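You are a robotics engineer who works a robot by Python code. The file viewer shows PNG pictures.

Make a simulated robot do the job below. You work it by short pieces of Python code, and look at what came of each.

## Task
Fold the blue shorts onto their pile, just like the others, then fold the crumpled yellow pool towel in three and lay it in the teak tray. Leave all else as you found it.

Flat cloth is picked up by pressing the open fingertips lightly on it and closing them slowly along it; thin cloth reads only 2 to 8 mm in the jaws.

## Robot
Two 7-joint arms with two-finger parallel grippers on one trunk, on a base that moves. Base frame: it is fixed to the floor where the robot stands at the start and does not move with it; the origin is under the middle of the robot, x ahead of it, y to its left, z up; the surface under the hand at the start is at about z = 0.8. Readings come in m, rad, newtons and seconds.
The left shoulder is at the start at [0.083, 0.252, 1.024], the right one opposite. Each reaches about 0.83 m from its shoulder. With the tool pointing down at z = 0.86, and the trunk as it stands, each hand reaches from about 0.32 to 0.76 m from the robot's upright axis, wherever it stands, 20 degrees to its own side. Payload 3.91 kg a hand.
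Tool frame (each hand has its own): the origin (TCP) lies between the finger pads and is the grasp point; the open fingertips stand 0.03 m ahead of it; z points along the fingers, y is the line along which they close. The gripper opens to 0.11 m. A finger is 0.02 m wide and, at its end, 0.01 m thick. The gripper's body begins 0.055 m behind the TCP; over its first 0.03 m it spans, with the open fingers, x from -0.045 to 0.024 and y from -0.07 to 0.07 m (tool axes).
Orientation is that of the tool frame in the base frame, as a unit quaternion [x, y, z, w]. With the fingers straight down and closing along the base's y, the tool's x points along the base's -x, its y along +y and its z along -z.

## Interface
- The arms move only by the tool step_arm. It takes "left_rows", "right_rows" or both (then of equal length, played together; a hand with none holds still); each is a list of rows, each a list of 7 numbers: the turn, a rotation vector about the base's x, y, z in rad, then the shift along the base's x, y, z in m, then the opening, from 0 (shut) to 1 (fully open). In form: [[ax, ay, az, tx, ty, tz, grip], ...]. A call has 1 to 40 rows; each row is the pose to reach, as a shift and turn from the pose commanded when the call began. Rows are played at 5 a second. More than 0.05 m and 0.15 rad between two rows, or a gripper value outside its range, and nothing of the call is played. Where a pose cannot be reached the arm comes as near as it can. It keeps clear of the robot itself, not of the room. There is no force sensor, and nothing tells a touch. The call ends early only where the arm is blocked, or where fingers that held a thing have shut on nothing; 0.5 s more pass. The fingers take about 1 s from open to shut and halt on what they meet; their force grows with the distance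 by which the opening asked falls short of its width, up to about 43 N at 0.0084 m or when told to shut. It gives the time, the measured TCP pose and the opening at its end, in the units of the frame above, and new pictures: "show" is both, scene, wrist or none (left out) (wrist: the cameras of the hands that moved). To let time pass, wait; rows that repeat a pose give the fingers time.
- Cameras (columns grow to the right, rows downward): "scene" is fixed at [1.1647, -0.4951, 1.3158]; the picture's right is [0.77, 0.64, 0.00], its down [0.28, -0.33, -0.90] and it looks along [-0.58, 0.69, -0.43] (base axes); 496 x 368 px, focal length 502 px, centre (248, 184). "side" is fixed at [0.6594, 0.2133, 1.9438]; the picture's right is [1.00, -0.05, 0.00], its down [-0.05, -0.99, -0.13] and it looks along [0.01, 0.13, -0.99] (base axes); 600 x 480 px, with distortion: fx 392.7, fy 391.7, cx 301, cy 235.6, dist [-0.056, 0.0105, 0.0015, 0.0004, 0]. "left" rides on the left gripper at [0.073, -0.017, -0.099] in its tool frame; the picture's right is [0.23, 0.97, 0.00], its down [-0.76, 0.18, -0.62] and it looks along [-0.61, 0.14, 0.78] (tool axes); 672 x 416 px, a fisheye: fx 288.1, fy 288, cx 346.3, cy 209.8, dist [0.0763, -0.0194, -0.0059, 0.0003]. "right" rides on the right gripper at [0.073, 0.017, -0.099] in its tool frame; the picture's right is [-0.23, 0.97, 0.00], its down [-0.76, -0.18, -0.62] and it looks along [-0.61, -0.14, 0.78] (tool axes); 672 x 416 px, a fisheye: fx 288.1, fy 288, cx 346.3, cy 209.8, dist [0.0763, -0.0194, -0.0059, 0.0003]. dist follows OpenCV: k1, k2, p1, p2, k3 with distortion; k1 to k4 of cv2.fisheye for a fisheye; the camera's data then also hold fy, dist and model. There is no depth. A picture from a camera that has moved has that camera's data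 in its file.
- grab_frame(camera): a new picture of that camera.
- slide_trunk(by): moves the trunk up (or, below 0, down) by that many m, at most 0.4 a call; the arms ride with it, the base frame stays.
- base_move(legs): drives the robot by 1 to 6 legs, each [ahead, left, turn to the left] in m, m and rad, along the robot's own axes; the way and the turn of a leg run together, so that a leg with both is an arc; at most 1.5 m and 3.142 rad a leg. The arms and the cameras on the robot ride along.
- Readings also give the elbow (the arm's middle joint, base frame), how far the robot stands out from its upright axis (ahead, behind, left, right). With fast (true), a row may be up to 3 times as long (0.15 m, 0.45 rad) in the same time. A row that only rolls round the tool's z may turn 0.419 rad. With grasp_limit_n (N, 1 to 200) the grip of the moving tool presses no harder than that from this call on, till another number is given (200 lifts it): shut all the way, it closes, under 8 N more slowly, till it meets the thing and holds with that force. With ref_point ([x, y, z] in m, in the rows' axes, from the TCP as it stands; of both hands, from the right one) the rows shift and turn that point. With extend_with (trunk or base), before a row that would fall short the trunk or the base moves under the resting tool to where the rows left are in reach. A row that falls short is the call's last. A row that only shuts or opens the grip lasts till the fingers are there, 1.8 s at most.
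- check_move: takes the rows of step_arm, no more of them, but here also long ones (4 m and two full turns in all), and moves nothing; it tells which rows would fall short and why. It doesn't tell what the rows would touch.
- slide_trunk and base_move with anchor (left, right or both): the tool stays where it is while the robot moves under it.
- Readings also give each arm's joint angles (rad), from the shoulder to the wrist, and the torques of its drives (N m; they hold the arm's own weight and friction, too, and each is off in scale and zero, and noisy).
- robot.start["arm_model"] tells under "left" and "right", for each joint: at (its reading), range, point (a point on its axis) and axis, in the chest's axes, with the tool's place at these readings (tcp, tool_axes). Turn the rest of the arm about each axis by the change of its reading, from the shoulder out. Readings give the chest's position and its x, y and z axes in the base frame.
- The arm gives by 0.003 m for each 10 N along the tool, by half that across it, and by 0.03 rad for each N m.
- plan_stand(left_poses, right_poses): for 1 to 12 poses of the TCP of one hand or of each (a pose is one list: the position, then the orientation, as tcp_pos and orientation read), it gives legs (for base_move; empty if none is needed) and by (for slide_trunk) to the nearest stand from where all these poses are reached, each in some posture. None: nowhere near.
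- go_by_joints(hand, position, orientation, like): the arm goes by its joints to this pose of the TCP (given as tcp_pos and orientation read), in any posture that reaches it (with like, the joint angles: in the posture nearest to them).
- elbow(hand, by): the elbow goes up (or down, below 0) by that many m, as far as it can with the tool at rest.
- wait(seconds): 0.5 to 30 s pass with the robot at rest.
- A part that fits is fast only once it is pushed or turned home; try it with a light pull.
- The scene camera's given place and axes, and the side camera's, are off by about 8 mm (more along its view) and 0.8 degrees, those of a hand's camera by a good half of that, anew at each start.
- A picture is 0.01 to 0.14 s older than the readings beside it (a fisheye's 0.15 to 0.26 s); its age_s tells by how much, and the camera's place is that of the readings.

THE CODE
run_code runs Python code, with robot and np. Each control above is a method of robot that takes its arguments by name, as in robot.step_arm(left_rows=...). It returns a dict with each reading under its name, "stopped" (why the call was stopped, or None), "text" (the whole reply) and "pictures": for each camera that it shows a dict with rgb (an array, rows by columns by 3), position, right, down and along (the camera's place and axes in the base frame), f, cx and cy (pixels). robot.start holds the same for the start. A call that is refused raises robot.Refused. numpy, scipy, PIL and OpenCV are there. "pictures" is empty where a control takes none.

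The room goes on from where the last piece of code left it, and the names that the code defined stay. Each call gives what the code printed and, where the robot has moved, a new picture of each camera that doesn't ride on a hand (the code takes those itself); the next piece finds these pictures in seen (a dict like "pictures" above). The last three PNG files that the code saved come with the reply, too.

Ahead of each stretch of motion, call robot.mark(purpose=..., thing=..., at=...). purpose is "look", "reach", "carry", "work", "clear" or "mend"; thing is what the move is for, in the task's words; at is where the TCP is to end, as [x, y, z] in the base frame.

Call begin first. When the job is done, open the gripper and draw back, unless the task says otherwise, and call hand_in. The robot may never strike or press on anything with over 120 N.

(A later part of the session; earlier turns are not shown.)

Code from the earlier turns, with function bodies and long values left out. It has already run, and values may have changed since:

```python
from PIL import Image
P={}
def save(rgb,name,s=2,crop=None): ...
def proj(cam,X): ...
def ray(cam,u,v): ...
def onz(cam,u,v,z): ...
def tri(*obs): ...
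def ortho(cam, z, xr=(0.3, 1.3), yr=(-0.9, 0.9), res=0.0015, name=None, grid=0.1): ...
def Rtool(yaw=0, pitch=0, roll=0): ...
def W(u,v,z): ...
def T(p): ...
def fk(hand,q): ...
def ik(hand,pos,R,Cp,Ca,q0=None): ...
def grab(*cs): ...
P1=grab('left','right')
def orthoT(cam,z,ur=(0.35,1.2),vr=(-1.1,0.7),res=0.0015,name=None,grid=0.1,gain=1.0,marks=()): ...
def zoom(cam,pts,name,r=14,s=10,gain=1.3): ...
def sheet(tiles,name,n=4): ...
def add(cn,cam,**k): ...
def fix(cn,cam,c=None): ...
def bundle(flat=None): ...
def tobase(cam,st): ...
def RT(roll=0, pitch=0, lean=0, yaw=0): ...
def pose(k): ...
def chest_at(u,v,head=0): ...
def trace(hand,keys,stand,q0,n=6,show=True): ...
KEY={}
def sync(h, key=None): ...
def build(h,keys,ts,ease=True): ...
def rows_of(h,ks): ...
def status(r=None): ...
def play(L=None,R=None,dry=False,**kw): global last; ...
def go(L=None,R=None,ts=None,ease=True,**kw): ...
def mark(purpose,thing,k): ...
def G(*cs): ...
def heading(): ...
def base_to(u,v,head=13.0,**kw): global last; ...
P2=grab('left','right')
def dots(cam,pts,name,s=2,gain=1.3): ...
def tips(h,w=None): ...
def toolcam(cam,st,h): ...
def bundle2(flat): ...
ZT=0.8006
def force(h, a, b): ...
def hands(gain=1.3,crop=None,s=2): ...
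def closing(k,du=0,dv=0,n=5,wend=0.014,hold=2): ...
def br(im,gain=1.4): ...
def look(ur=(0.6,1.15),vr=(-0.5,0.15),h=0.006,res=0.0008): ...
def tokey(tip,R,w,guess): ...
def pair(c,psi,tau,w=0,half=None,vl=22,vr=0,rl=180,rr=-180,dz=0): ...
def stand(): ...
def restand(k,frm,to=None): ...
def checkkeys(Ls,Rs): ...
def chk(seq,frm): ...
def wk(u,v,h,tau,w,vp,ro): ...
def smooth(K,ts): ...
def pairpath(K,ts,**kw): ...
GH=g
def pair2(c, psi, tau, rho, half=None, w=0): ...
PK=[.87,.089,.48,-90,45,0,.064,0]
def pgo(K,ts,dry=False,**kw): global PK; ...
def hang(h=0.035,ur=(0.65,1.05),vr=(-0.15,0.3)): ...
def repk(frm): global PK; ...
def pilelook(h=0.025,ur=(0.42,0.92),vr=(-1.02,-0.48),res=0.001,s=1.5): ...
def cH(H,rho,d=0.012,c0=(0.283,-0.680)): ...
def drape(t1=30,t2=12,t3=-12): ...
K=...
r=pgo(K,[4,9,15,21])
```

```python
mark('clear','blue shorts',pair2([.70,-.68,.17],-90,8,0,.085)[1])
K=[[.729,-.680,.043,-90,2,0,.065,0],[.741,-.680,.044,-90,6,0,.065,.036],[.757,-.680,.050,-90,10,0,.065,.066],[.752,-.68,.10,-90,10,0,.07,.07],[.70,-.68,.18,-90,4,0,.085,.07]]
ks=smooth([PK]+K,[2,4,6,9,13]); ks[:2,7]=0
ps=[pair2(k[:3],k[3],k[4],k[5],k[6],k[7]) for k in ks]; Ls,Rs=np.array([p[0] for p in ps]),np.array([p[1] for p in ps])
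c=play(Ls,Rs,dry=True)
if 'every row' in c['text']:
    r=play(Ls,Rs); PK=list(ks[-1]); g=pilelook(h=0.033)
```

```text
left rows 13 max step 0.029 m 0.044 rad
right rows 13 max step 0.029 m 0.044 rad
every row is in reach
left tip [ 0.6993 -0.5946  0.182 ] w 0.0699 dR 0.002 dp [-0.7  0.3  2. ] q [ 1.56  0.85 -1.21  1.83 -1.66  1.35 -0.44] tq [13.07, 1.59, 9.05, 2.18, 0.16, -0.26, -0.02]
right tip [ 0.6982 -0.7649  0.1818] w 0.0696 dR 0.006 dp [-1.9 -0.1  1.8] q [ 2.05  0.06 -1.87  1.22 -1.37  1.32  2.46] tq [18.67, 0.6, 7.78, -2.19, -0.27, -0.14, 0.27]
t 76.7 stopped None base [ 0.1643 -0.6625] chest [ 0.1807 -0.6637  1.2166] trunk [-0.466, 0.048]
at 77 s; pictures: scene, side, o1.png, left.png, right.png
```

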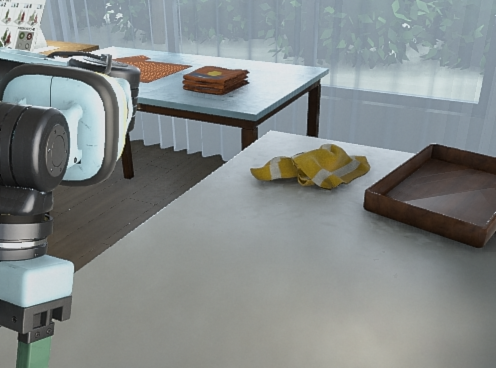

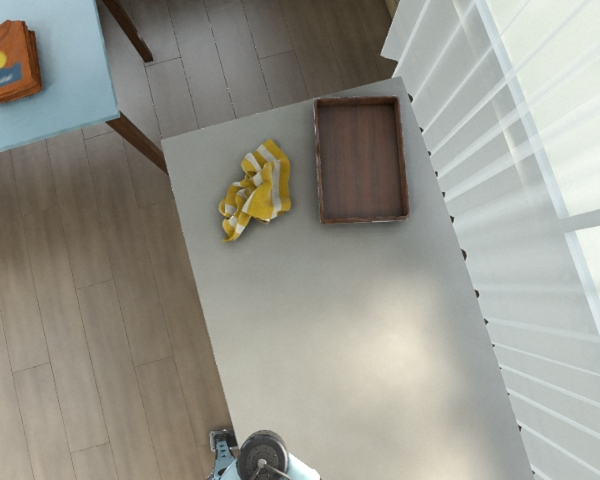

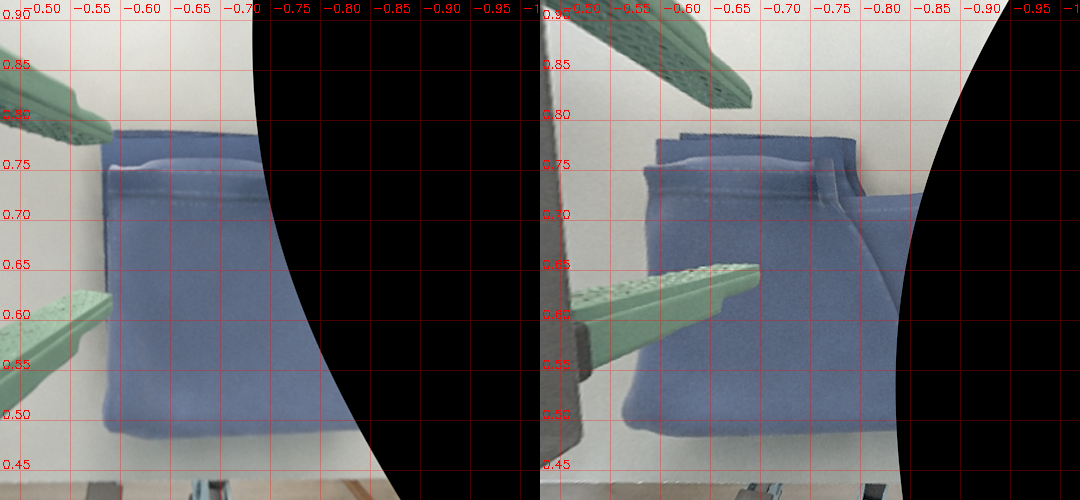

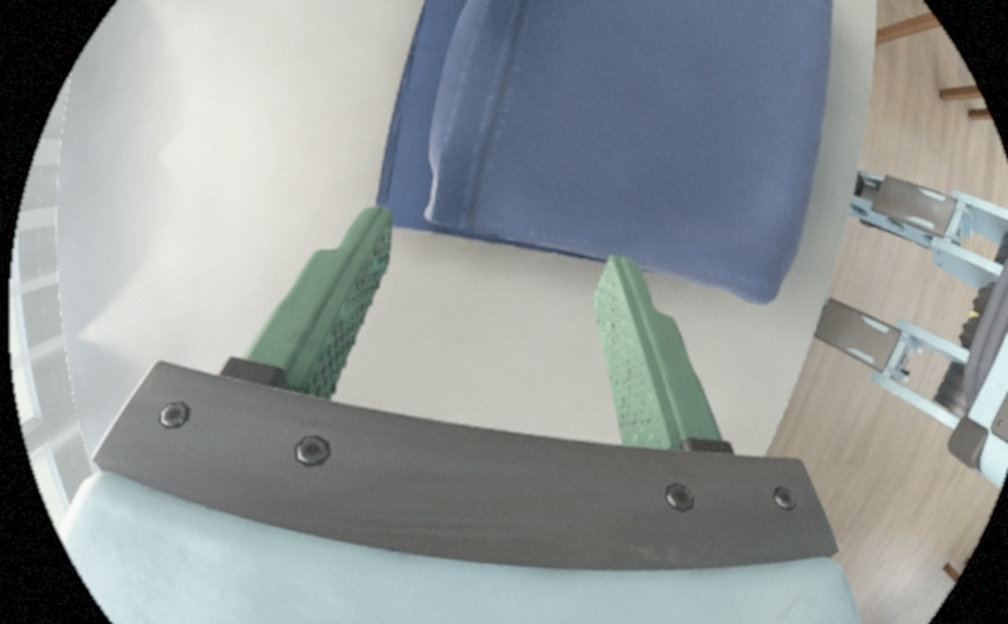

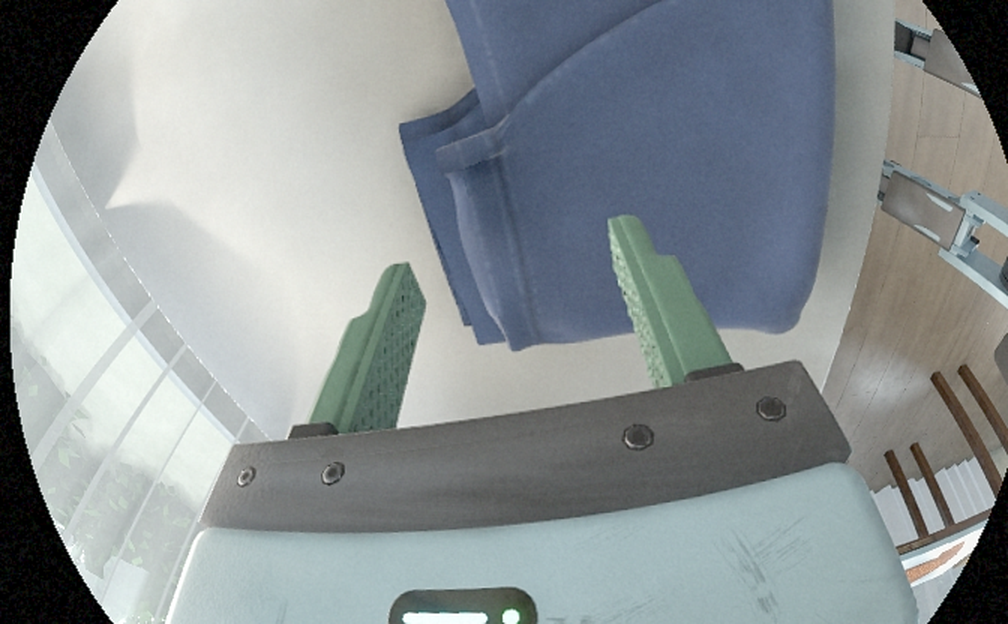

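```python
GS=g
save(br(g['right']['rgb'],1.2),'right.png',6,(250,60,400,250))
save(br(g['left']['rgb'],1.2),'left.png',6,(240,0,400,180))
for nm,a,b in[('waist corner',(283,145),(341,233)),('fold corner',(512,200),(523,221)),('seam',(312,152),(358,229))]:
    p,e=tri((g['left'],*a),(g['right'],*b)); print(nm,T(p)-[0,0,ZT],e)
```

```text
waist corner [ 0.7524 -0.5903  0.039 ] [0.0011, 0.0011]
fold corner [ 0.5176 -0.5901  0.0624] [0.0024, 0.0024]
seam [ 0.7265 -0.5889  0.0339] [0.0023, 0.0023]
at 77 s; pictures: right.png, left.png
```

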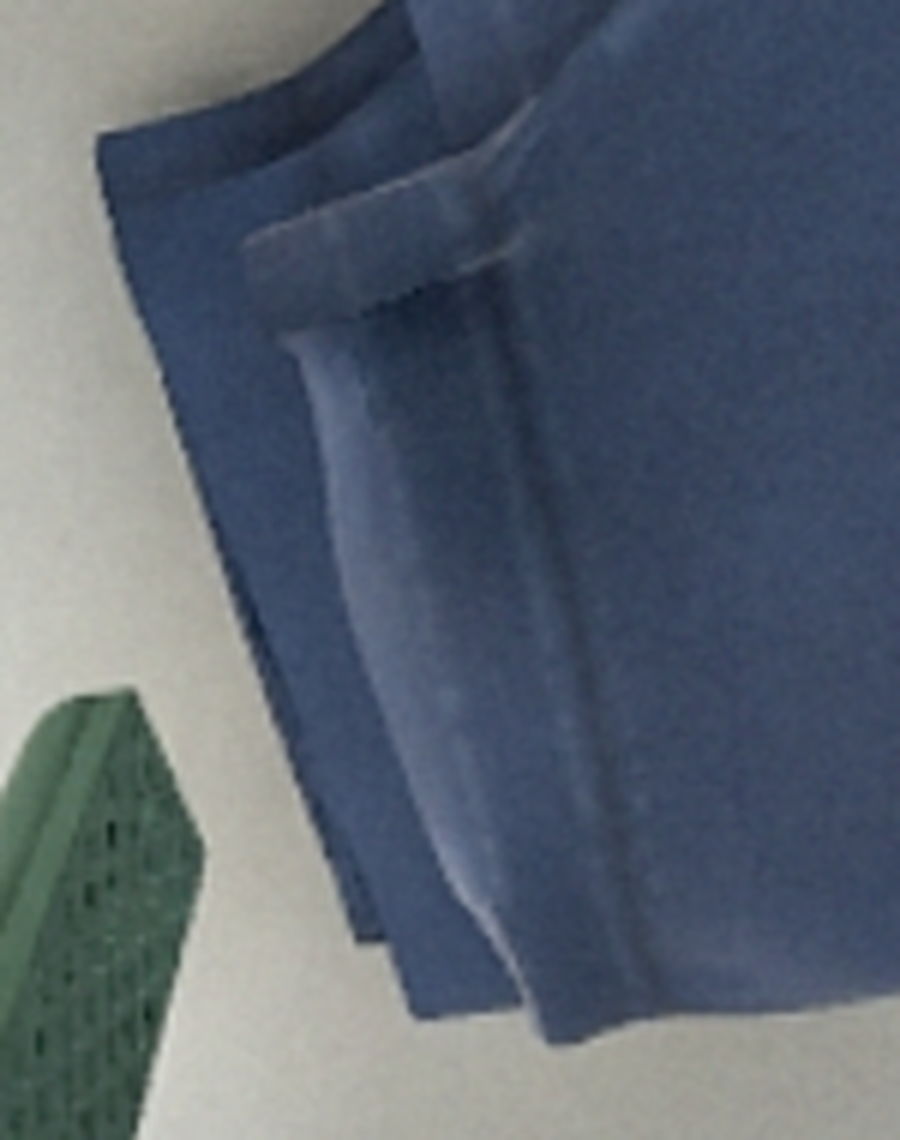

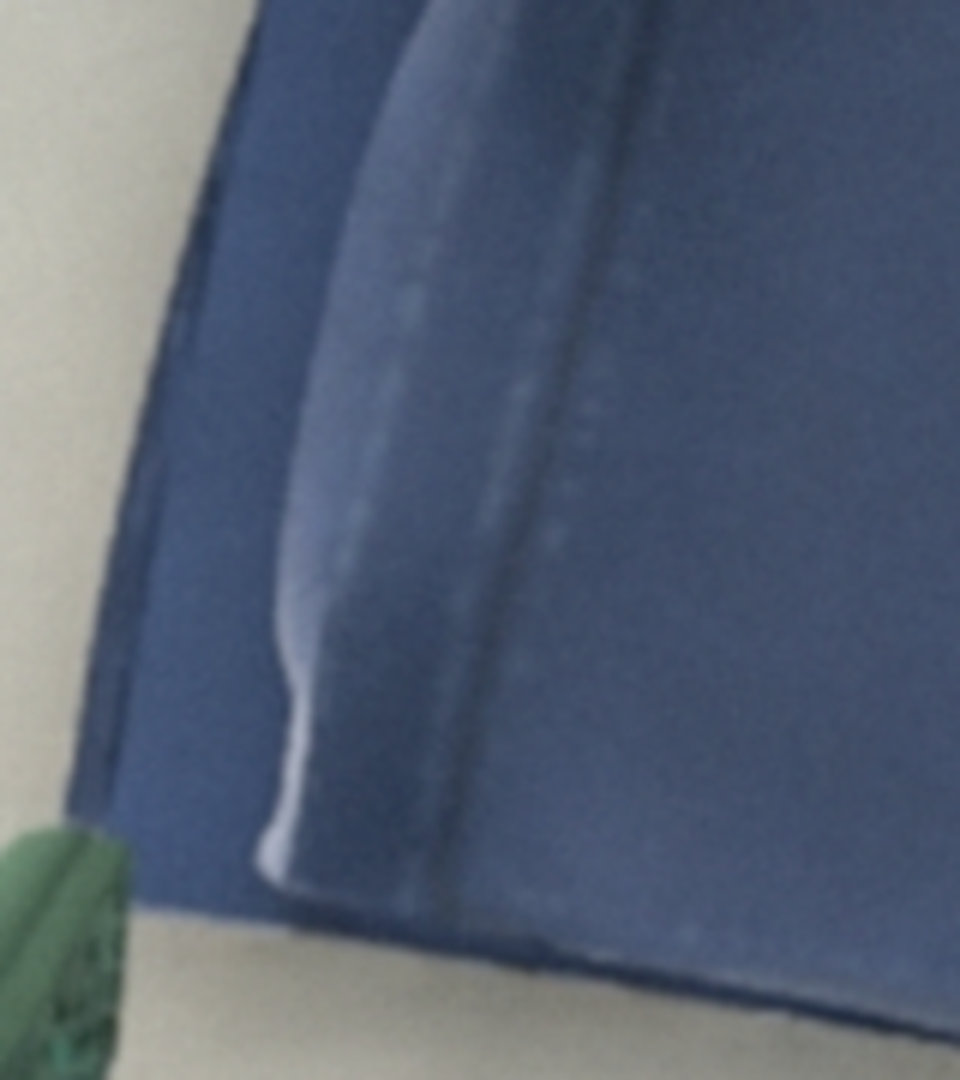

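```python
g=G('scene','side'); GT0=g
def up(rgb,crop,s,gain=1.15): 
    im=Image.fromarray(br(rgb,gain)).crop(crop); return np.array(im.resize((int(im.width*s),int(im.height*s)),Image.LANCZOS))
def cat(ims,name,ax=1):
    m=max(i.shape[1-ax] for i in ims)
    ims=[np.pad(i,((0,m-i.shape[0]),(0,0),(0,0)) if ax==1 else ((0,0),(0,m-i.shape[1]),(0,0))) for i in ims]
    Image.fromarray(np.concatenate(ims,ax)).save(name)
# average several frames of the fixed cameras against grain
def avg(c,n=6):
    fs=[robot.grab_frame(camera=c)['pictures'][c] for _ in range(n)]
    o=fix(c,fs[0]); o['rgb']=np.mean([f['rgb'] for f in fs],0).astype(np.uint8); return o
GT0={c:avg(c) for c in('scene','side')}
cat([up(GT0['side']['rgb'],(205,128,305,252),8),up(GT0['scene']['rgb'],(240,130,380,200),5.5)],'c1.png')
cat([up(P['left']['rgb'],(440,100,610,290),4.5),up(P1['left']['rgb'],(500,0,660,250),4)],'c2.png')
cat([up(P2['left']['rgb'],(425,85,595,295),4.2),up(GH['left']['rgb'],(515,260,665,370),5)],'c3.png')
```

```text
at 77 s; pictures: c1.png, c2.png, c3.png
```

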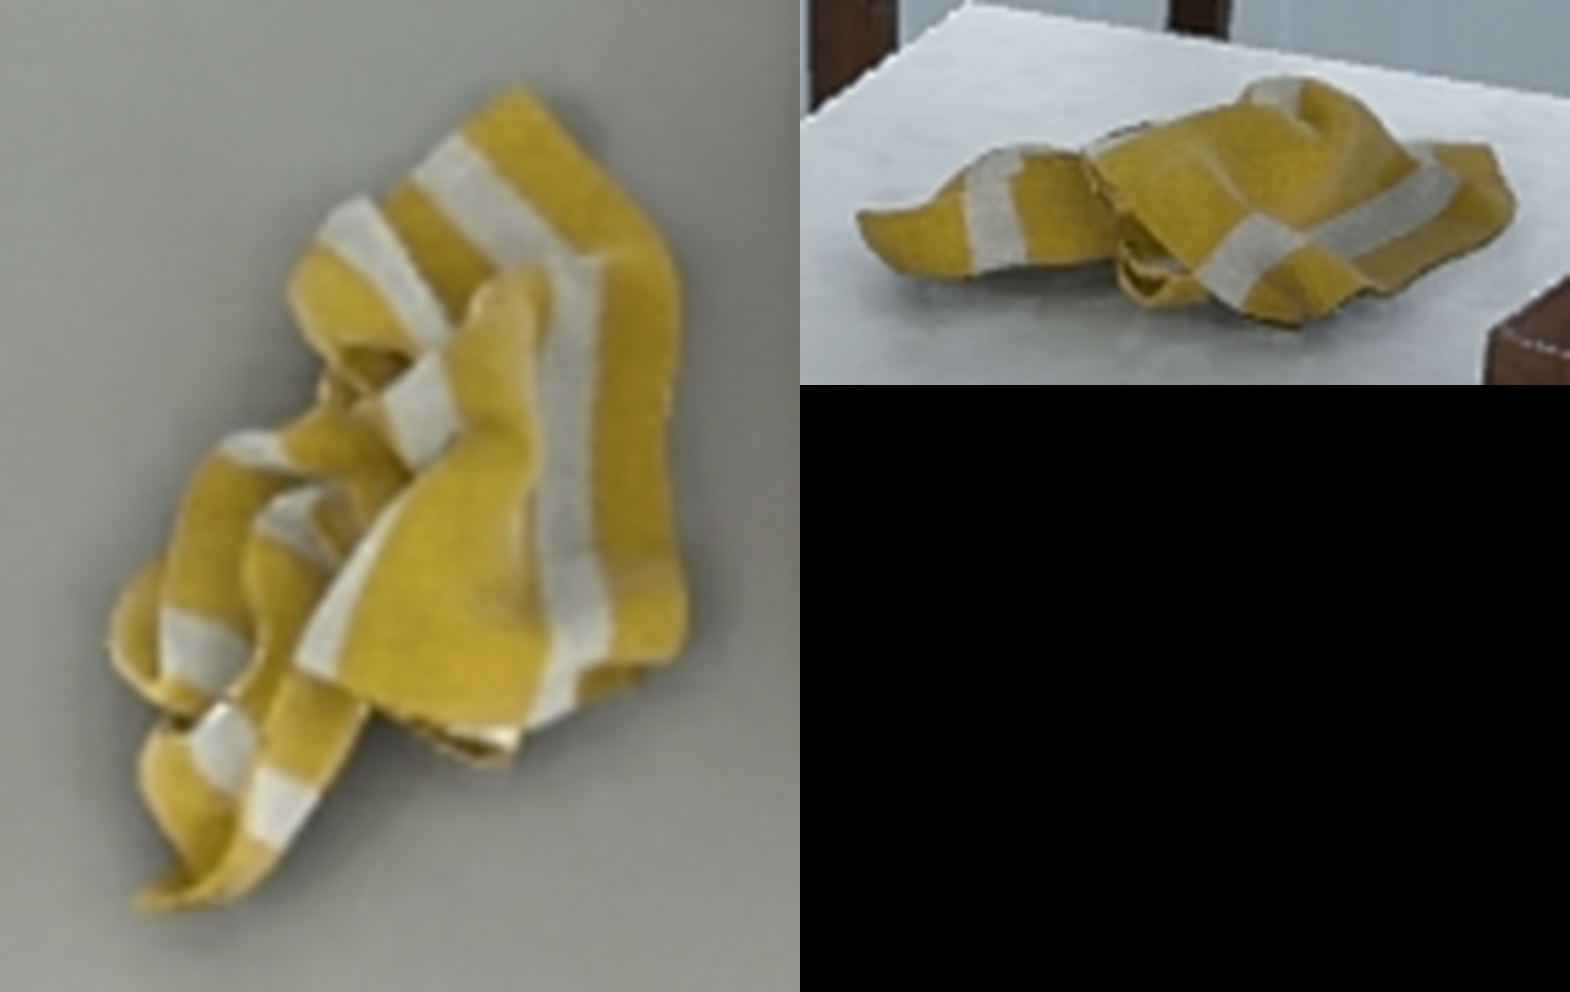

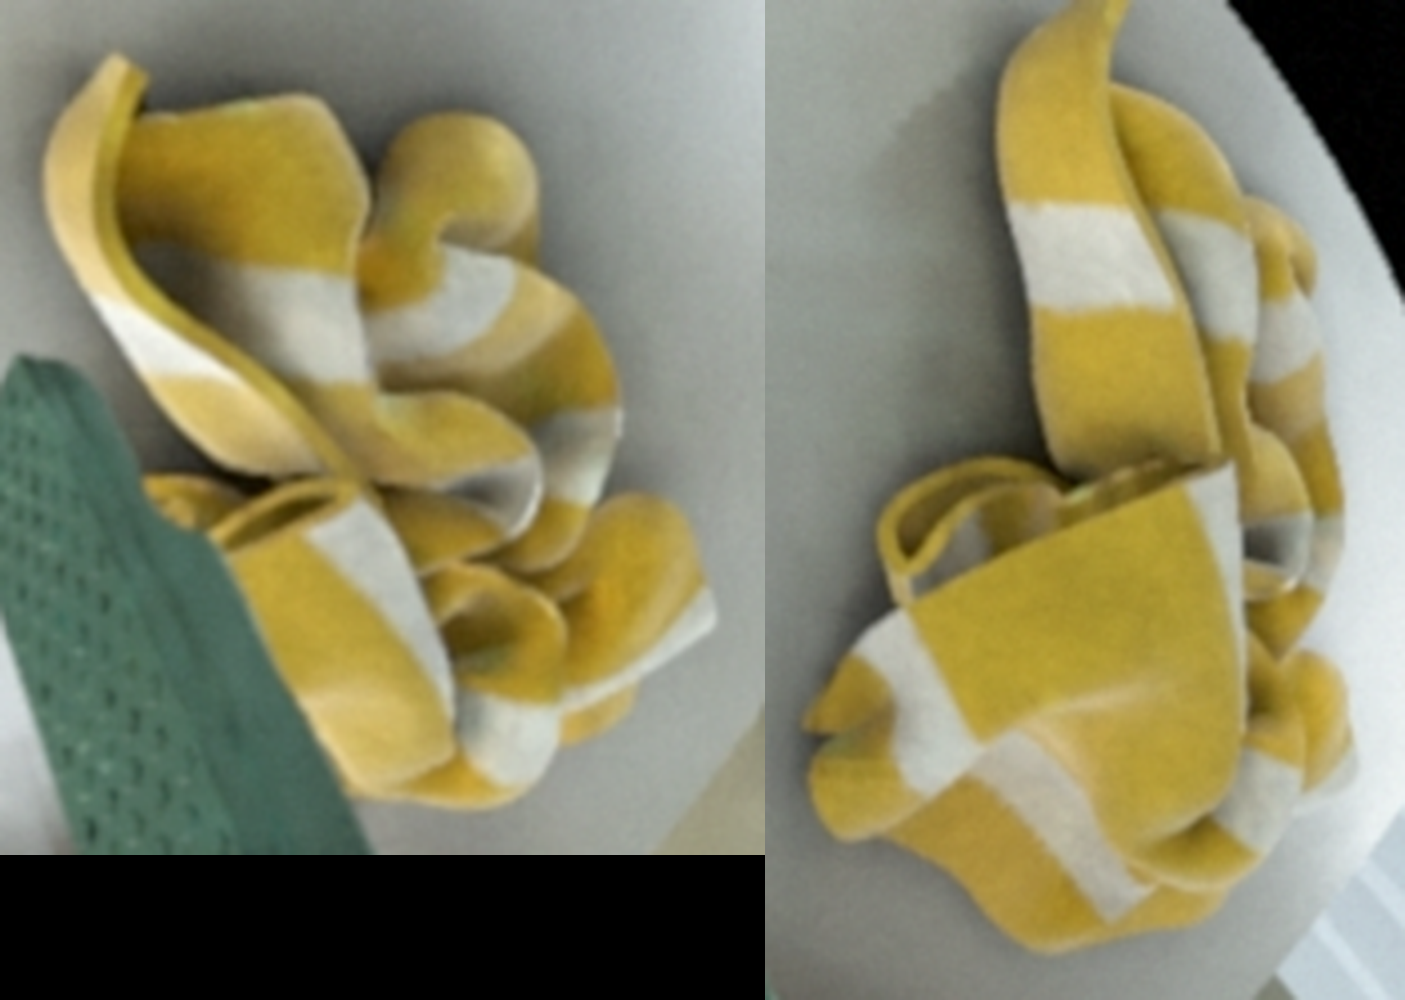

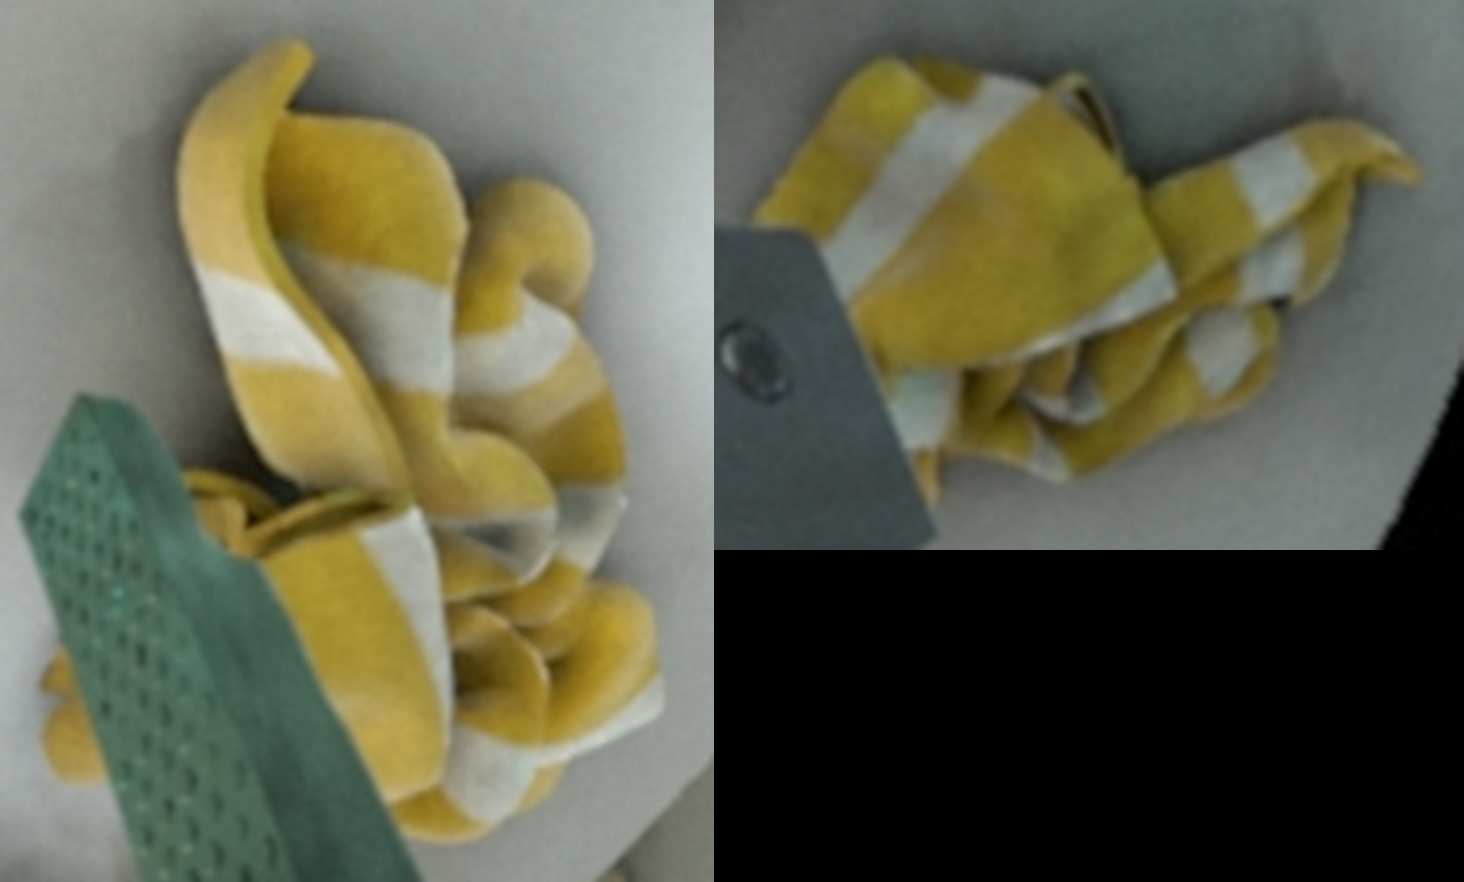

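```python
sd,sc=GT0['side'],GT0['scene']
def t3(nm,*o):
    p,e=tri(*o); q=T(p)-[0,0,ZT]; print(nm,q,e); return q
def sp(x,y): return (sd,205+x/8-.44,128+y/8-.44)
def cp(x,y): return (sc,240+(x-800)/5.5-.4,130+y/5.5-.4)
def lp(x,y): return (fix('left',P1['left']),500+(x-765)/4-.37,y/4-.37)
A=t3('A',sp(520,86),cp(1492,145))
t3('mid',sp(675,255),cp(1517,208),lp(1050,950))
t3('wave low',sp(672,500),cp(1390,294))
t3('wave top',sp(680,655),cp(1368,288))
B=t3('B',sp(640,688),cp(1302,326),lp(806,728))
t3('stripe1 end',sp(577,708),cp(1243,309),lp(853,655))
t3('stripe1 end2',sp(528,728),cp(1196,272),lp(910,603))
t3('stripe2',sp(297,665),cp(1085,150),lp(1230,463))
t3('C',sp(133,903),cp(858,212))
a=orthoT(sd,ZT+0.01,ur=(0.42,0.82),vr=(0.2,0.58),res=0.0005,grid=0.05,gain=1.2); 
Image.fromarray(a).save('o1.png')
cat([up(sd['rgb'],(300,85,425,235),6),up(sc['rgb'],(350,130,496,260),6)],'c1.png')
```

```text
A [0.7265 0.509  0.004 ] [0.0018, 0.0018]
mid [0.7621 0.4273 0.0088] [0.0019, 0.0002, 0.0019]
wave low [ 0.7345  0.3369 -0.0032] [0.0039, 0.0039]
wave top [0.7305 0.277  0.0237] [0.0063, 0.0063]
B [0.7095 0.2719 0.0048] [0.0024, 0.0019, 0.0019]
stripe1 end [0.6843 0.27   0.0081] [0.0016, 0.0014, 0.0019]
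stripe1 end2 [0.6636 0.2652 0.0227] [0.0014, 0.001, 0.0021]
stripe2 [0.5935 0.3037 0.0533] [0.0023, 0.0024, 0.0024]
C [0.5123 0.2395 0.0296] [0.0014, 0.0014]
at 77 s; pictures: o1.png, c1.png
```

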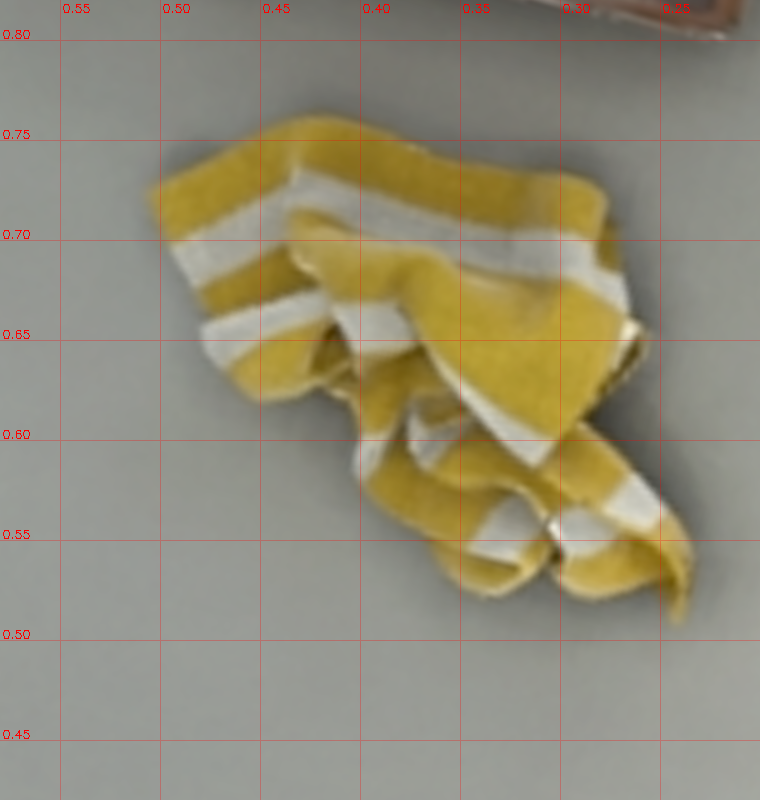

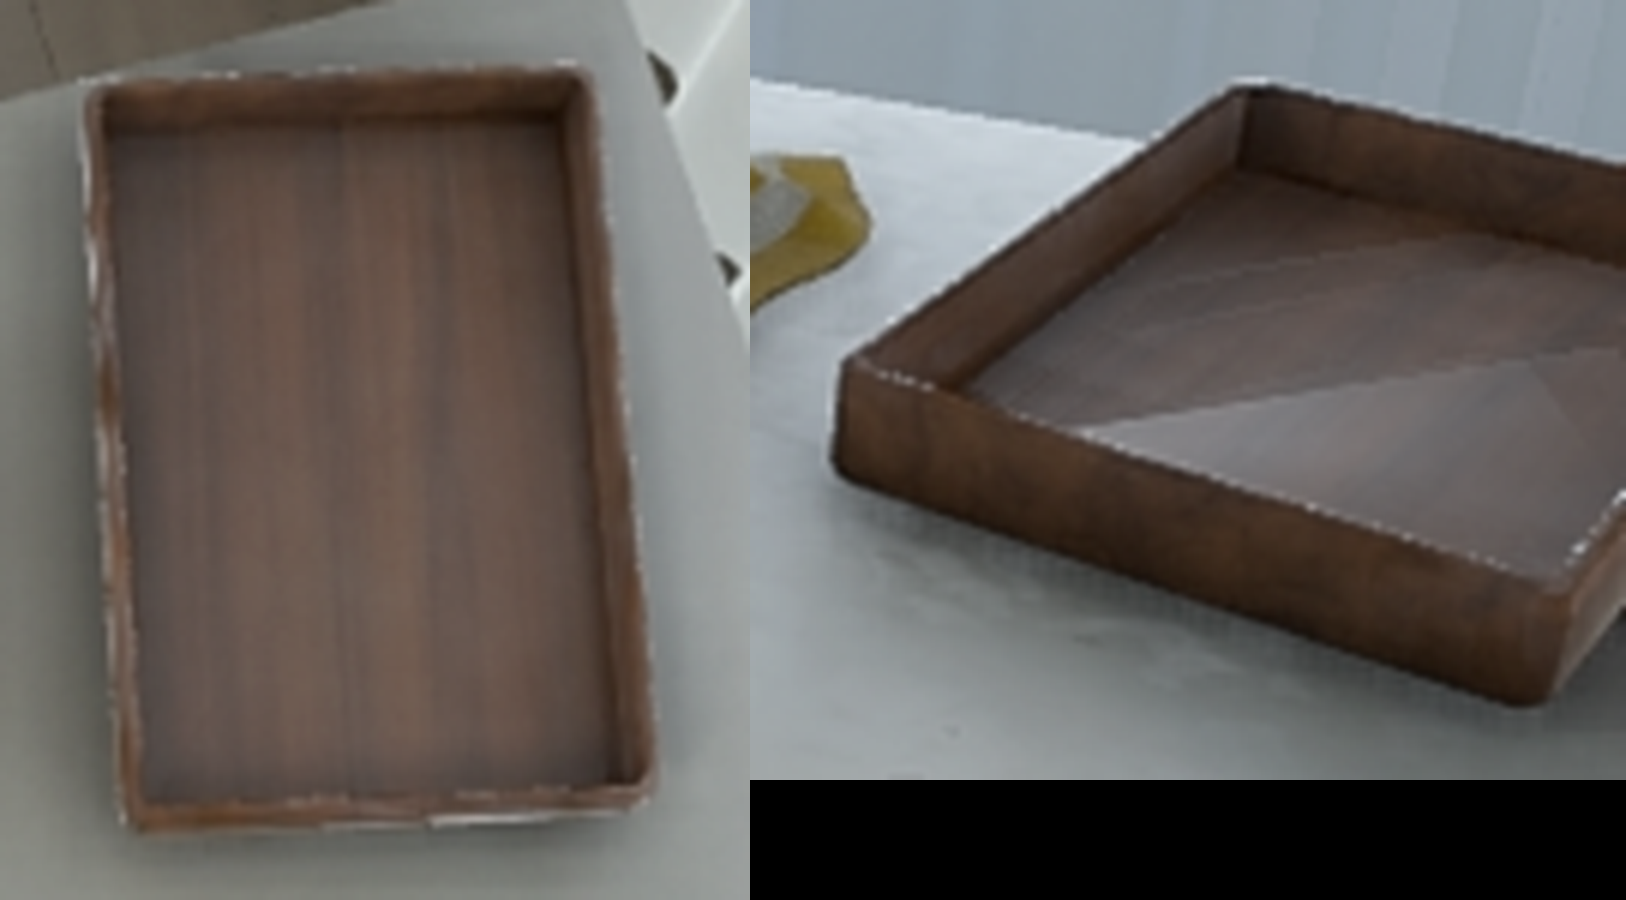

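```python
ST=(0.20,0.39,0)
hL=[.722,.500,.13,113,0,-6,0,.045]; hR=[.715,.275,.13,-90,0,10,0,.045]
hL0=restand(hL,ST); hR0=restand(hR,ST); print(hL0,hR0,KEY)
mL=(KEY['left']+hL0)/2; mR=(KEY['right']+hR0)/2; mR[:3]=[.71,-.83,.17]; mL[2]=.16
mark('reach','yellow pool towel',[.715,.275,.13,-90,0,10,0,.045])
c=go([mL,hL0],[mR,hR0],[13,26],dry=True)
if 'every row' in c['text']:
    Ls=build('left',[mL,hL0],[13,26]); Rs=build('right',[mR,hR0],[13,26])
    r=play(Ls[:13],Rs[:13]); g=pilelook(h=0.035)
```

```text
[  0.6977  -0.6719   0.13   100.0287  -1.3444  -5.848    0.       0.045 ] [   0.6406   -0.8896    0.13   -103.0948    2.2547    9.745     0.
    0.045 ] {'left': array([  0.7  ,  -0.595,   0.18 ,  90.   ,   4.   , -22.   ,   0.   ,
         0.07 ]), 'right': array([   0.7  ,   -0.765,    0.18 , -270.   ,    4.   ,   -0.   ,
          0.   ,    0.07 ])}
left rows 26 max step 0.005 m 0.017 rad
right rows 26 max step 0.010 m 0.138 rad
every row is in reach
left tip [ 0.6983 -0.6332  0.1627] w 0.0567 dR 0.007 dp [-0.7  0.2  2.7] q [ 1.6   0.67 -1.28  1.71 -1.72  1.47 -0.26] tq [14.67, 1.76, 8.97, 3.16, 0.01, -0.18, -0.02]
right tip [ 0.7084 -0.8298  0.1724] w 0.0576 dR 0.006 dp [-1.6  0.   2.4] q [ 1.96  0.24 -1.76  1.23 -1.41  1.33  0.86] tq [19.48, 0.49, 7.98, -1.11, -0.17, -0.4, 0.41]
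t 79.8 stopped None base [ 0.1643 -0.6625] chest [ 0.1808 -0.6638  1.2167] trunk [-0.466, 0.048]
at 80 s; pictures: scene, side, o1.png, left.png, right.png
```

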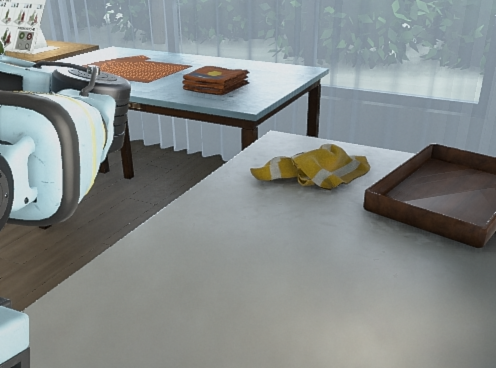

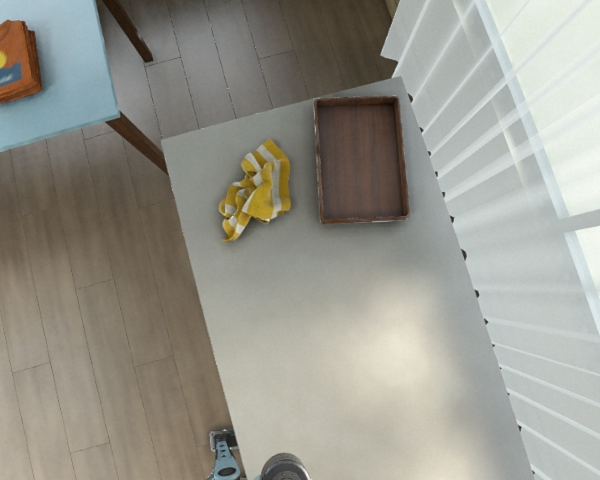

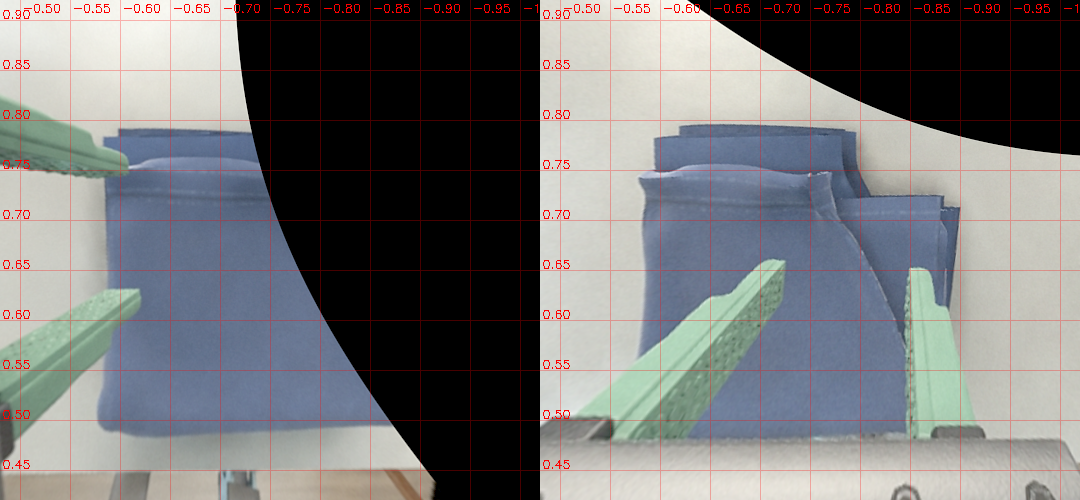

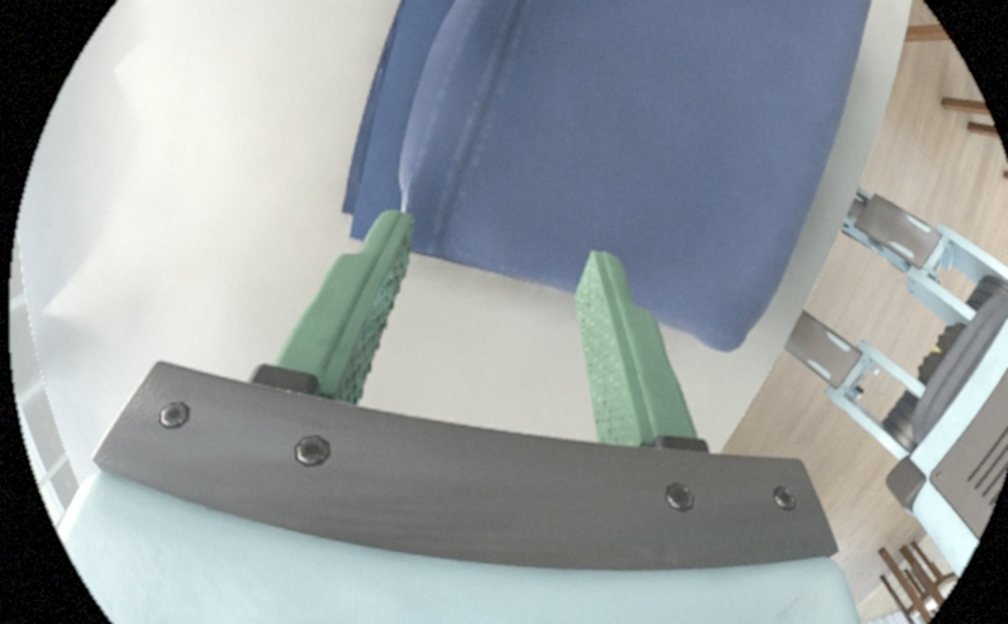

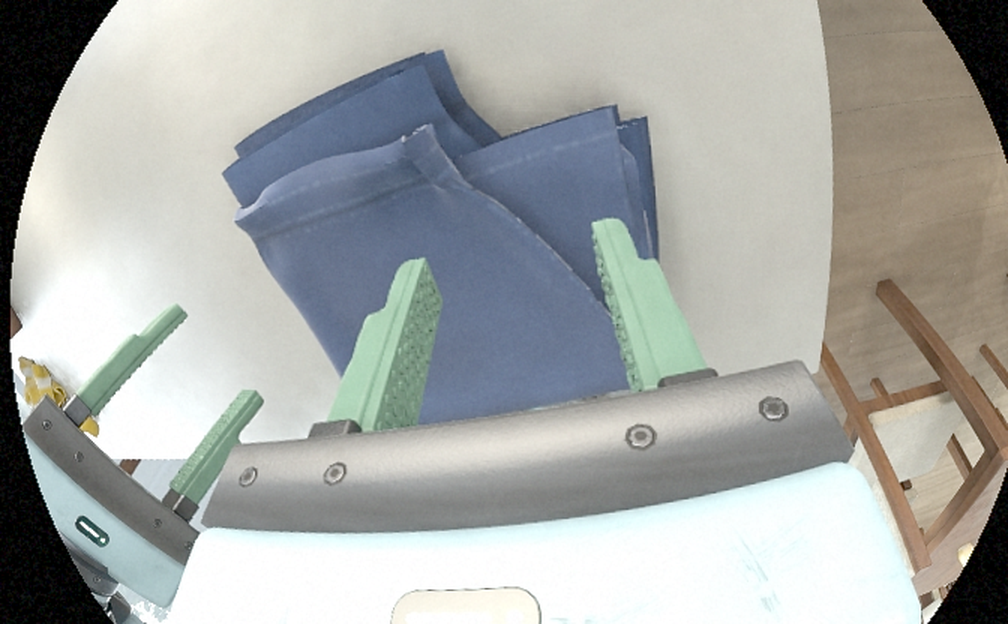

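```python
GS2=g
save(br(g['right']['rgb'],1.2),'right.png',4.5,(135,20,445,190))
save(br(g['left']['rgb'],1.2),'left.png',6,(215,0,375,190))
t3('pile waist corner',(GS['right'],318.5,229.5),(GS2['right'],148,115),(GS2['left'],234,158.5))
t3('pile lower corner',(GS['right'],309,216.5),(GS2['right'],156,98.5),(GS2['left'],229,141.5))
t3('pile waist right',(GS['right'],266,82.5),(GS2['right'],294.5,33.5))
t3('our corner',(GS['right'],290.5,100),(GS2['right'],287,83))
t3('our left corner',(GS['right'],341,233),(GS2['right'],156,141),(GS['left'],283,145))
```

```text
pile waist corner [ 0.7855 -0.5793  0.0185] [0.0039, 0.0032, 0.0024]
pile lower corner [ 0.7987 -0.5909  0.0022] [0.0046, 0.0035, 0.0026]
pile waist right [ 0.7881 -0.7905  0.0129] [0.0013, 0.0013]
our corner [ 0.7504 -0.7802  0.0645] [0.0009, 0.0009]
our left corner [ 0.7513 -0.591   0.041 ] [0.001, 0.0012, 0.0018]
at 80 s; pictures: right.png, left.png
```

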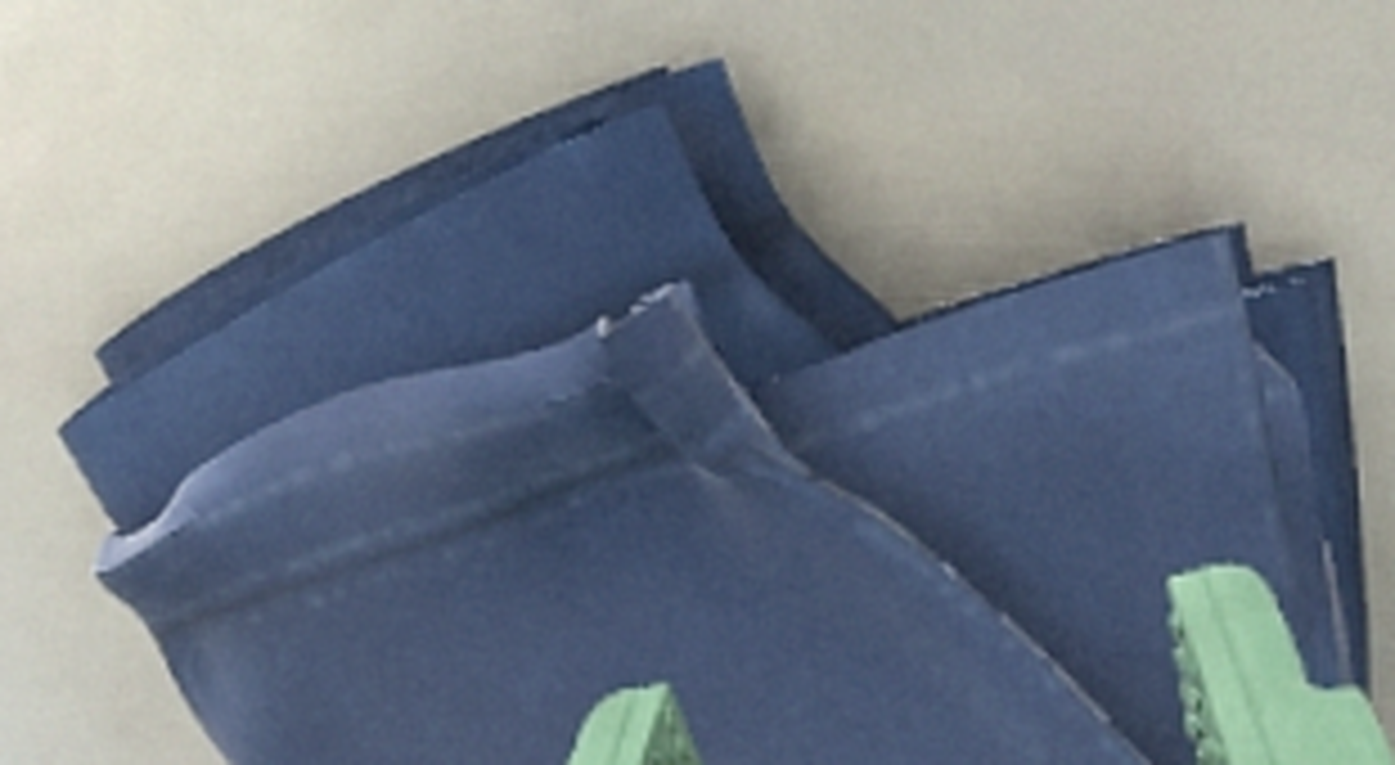

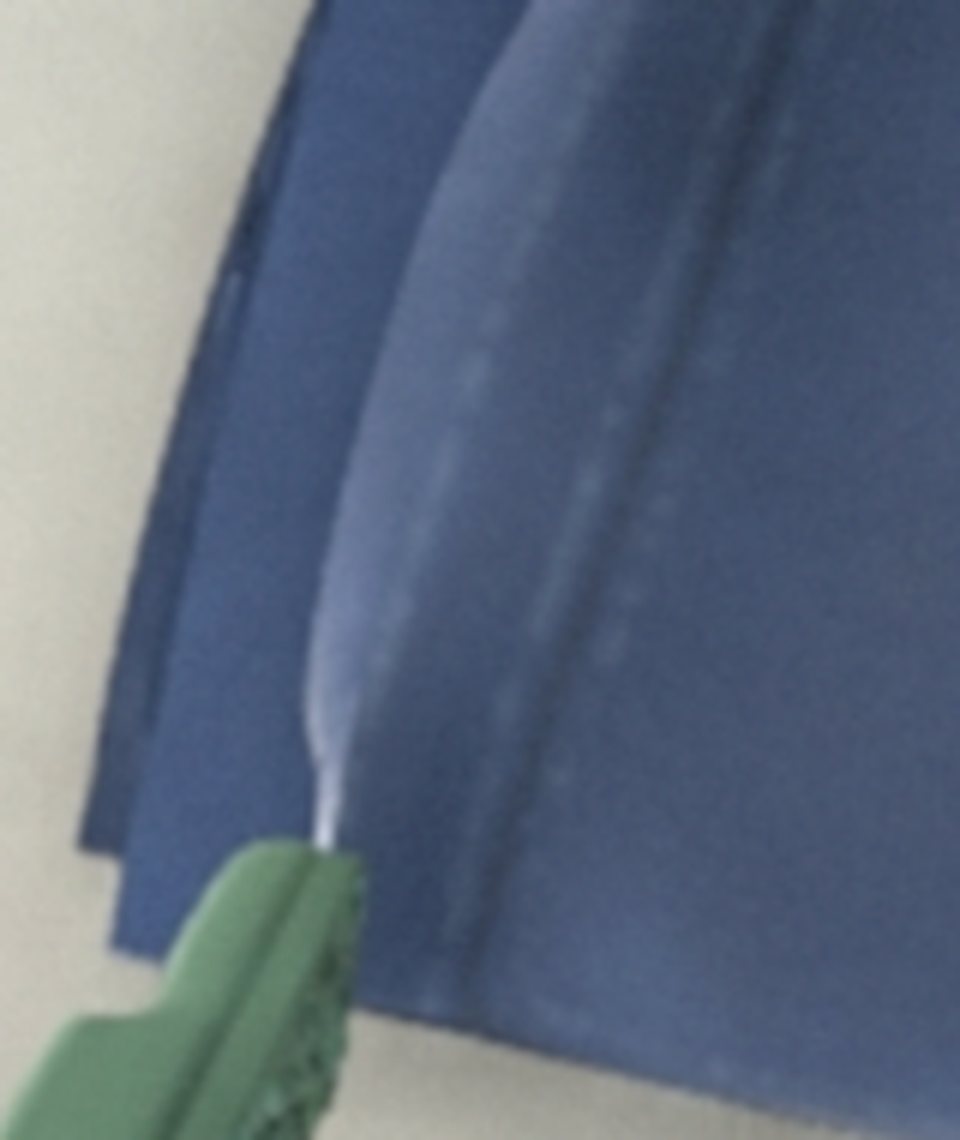

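```python
kv=[.69,-.975,.06,-245,0,22,0,.05]
mark('look','blue shorts',kv)
c=go(None,[[.70,-.93,.14,-218,1,13,0,.055],kv],[6,12],dry=True)
if 'every row' in c['text']:
    r=go(None,[[.70,-.93,.14,-218,1,13,0,.055],kv],[6,12])
    GS3=G('right'); save(br(GS3['right']['rgb'],1.4),'right.png',2)
    uv=proj(GS3['right'],W(0.68,-0.87,ZT+0.025)); print(uv)
    save(br(GS3['right']['rgb'],1.4),'c1.png',5,(int(uv[0])-130,max(0,int(uv[1])-80),int(uv[0])+130,int(uv[1])+80))
```

```text
right rows 12 max step 0.022 m 0.114 rad
every row is in reach
left tip [ 0.698  -0.6333  0.1628] w 0.0567 dR 0.006 dp [-0.9  0.   2.8] q [ 1.6   0.67 -1.28  1.71 -1.72  1.47 -0.26] tq [13.85, 0.51, 9.33, 2.04, -0.03, -0.22, -0.03]
right tip [ 0.6884 -0.9753  0.0626] w 0.0516 dR 0.010 dp [-1.6 -0.6  2.5] q [ 1.72  0.54 -1.74  1.07 -1.18  1.18  1.31] tq [19.95, 0.87, 7.03, 0.04, 0.04, -0.26, 0.35]
t 82.7 stopped None base [ 0.1643 -0.6625] chest [ 0.181  -0.6638  1.2162] trunk [-0.466, 0.048]
[332.9156 208.9002]
at 83 s; pictures: scene, side, right.png, c1.png
```

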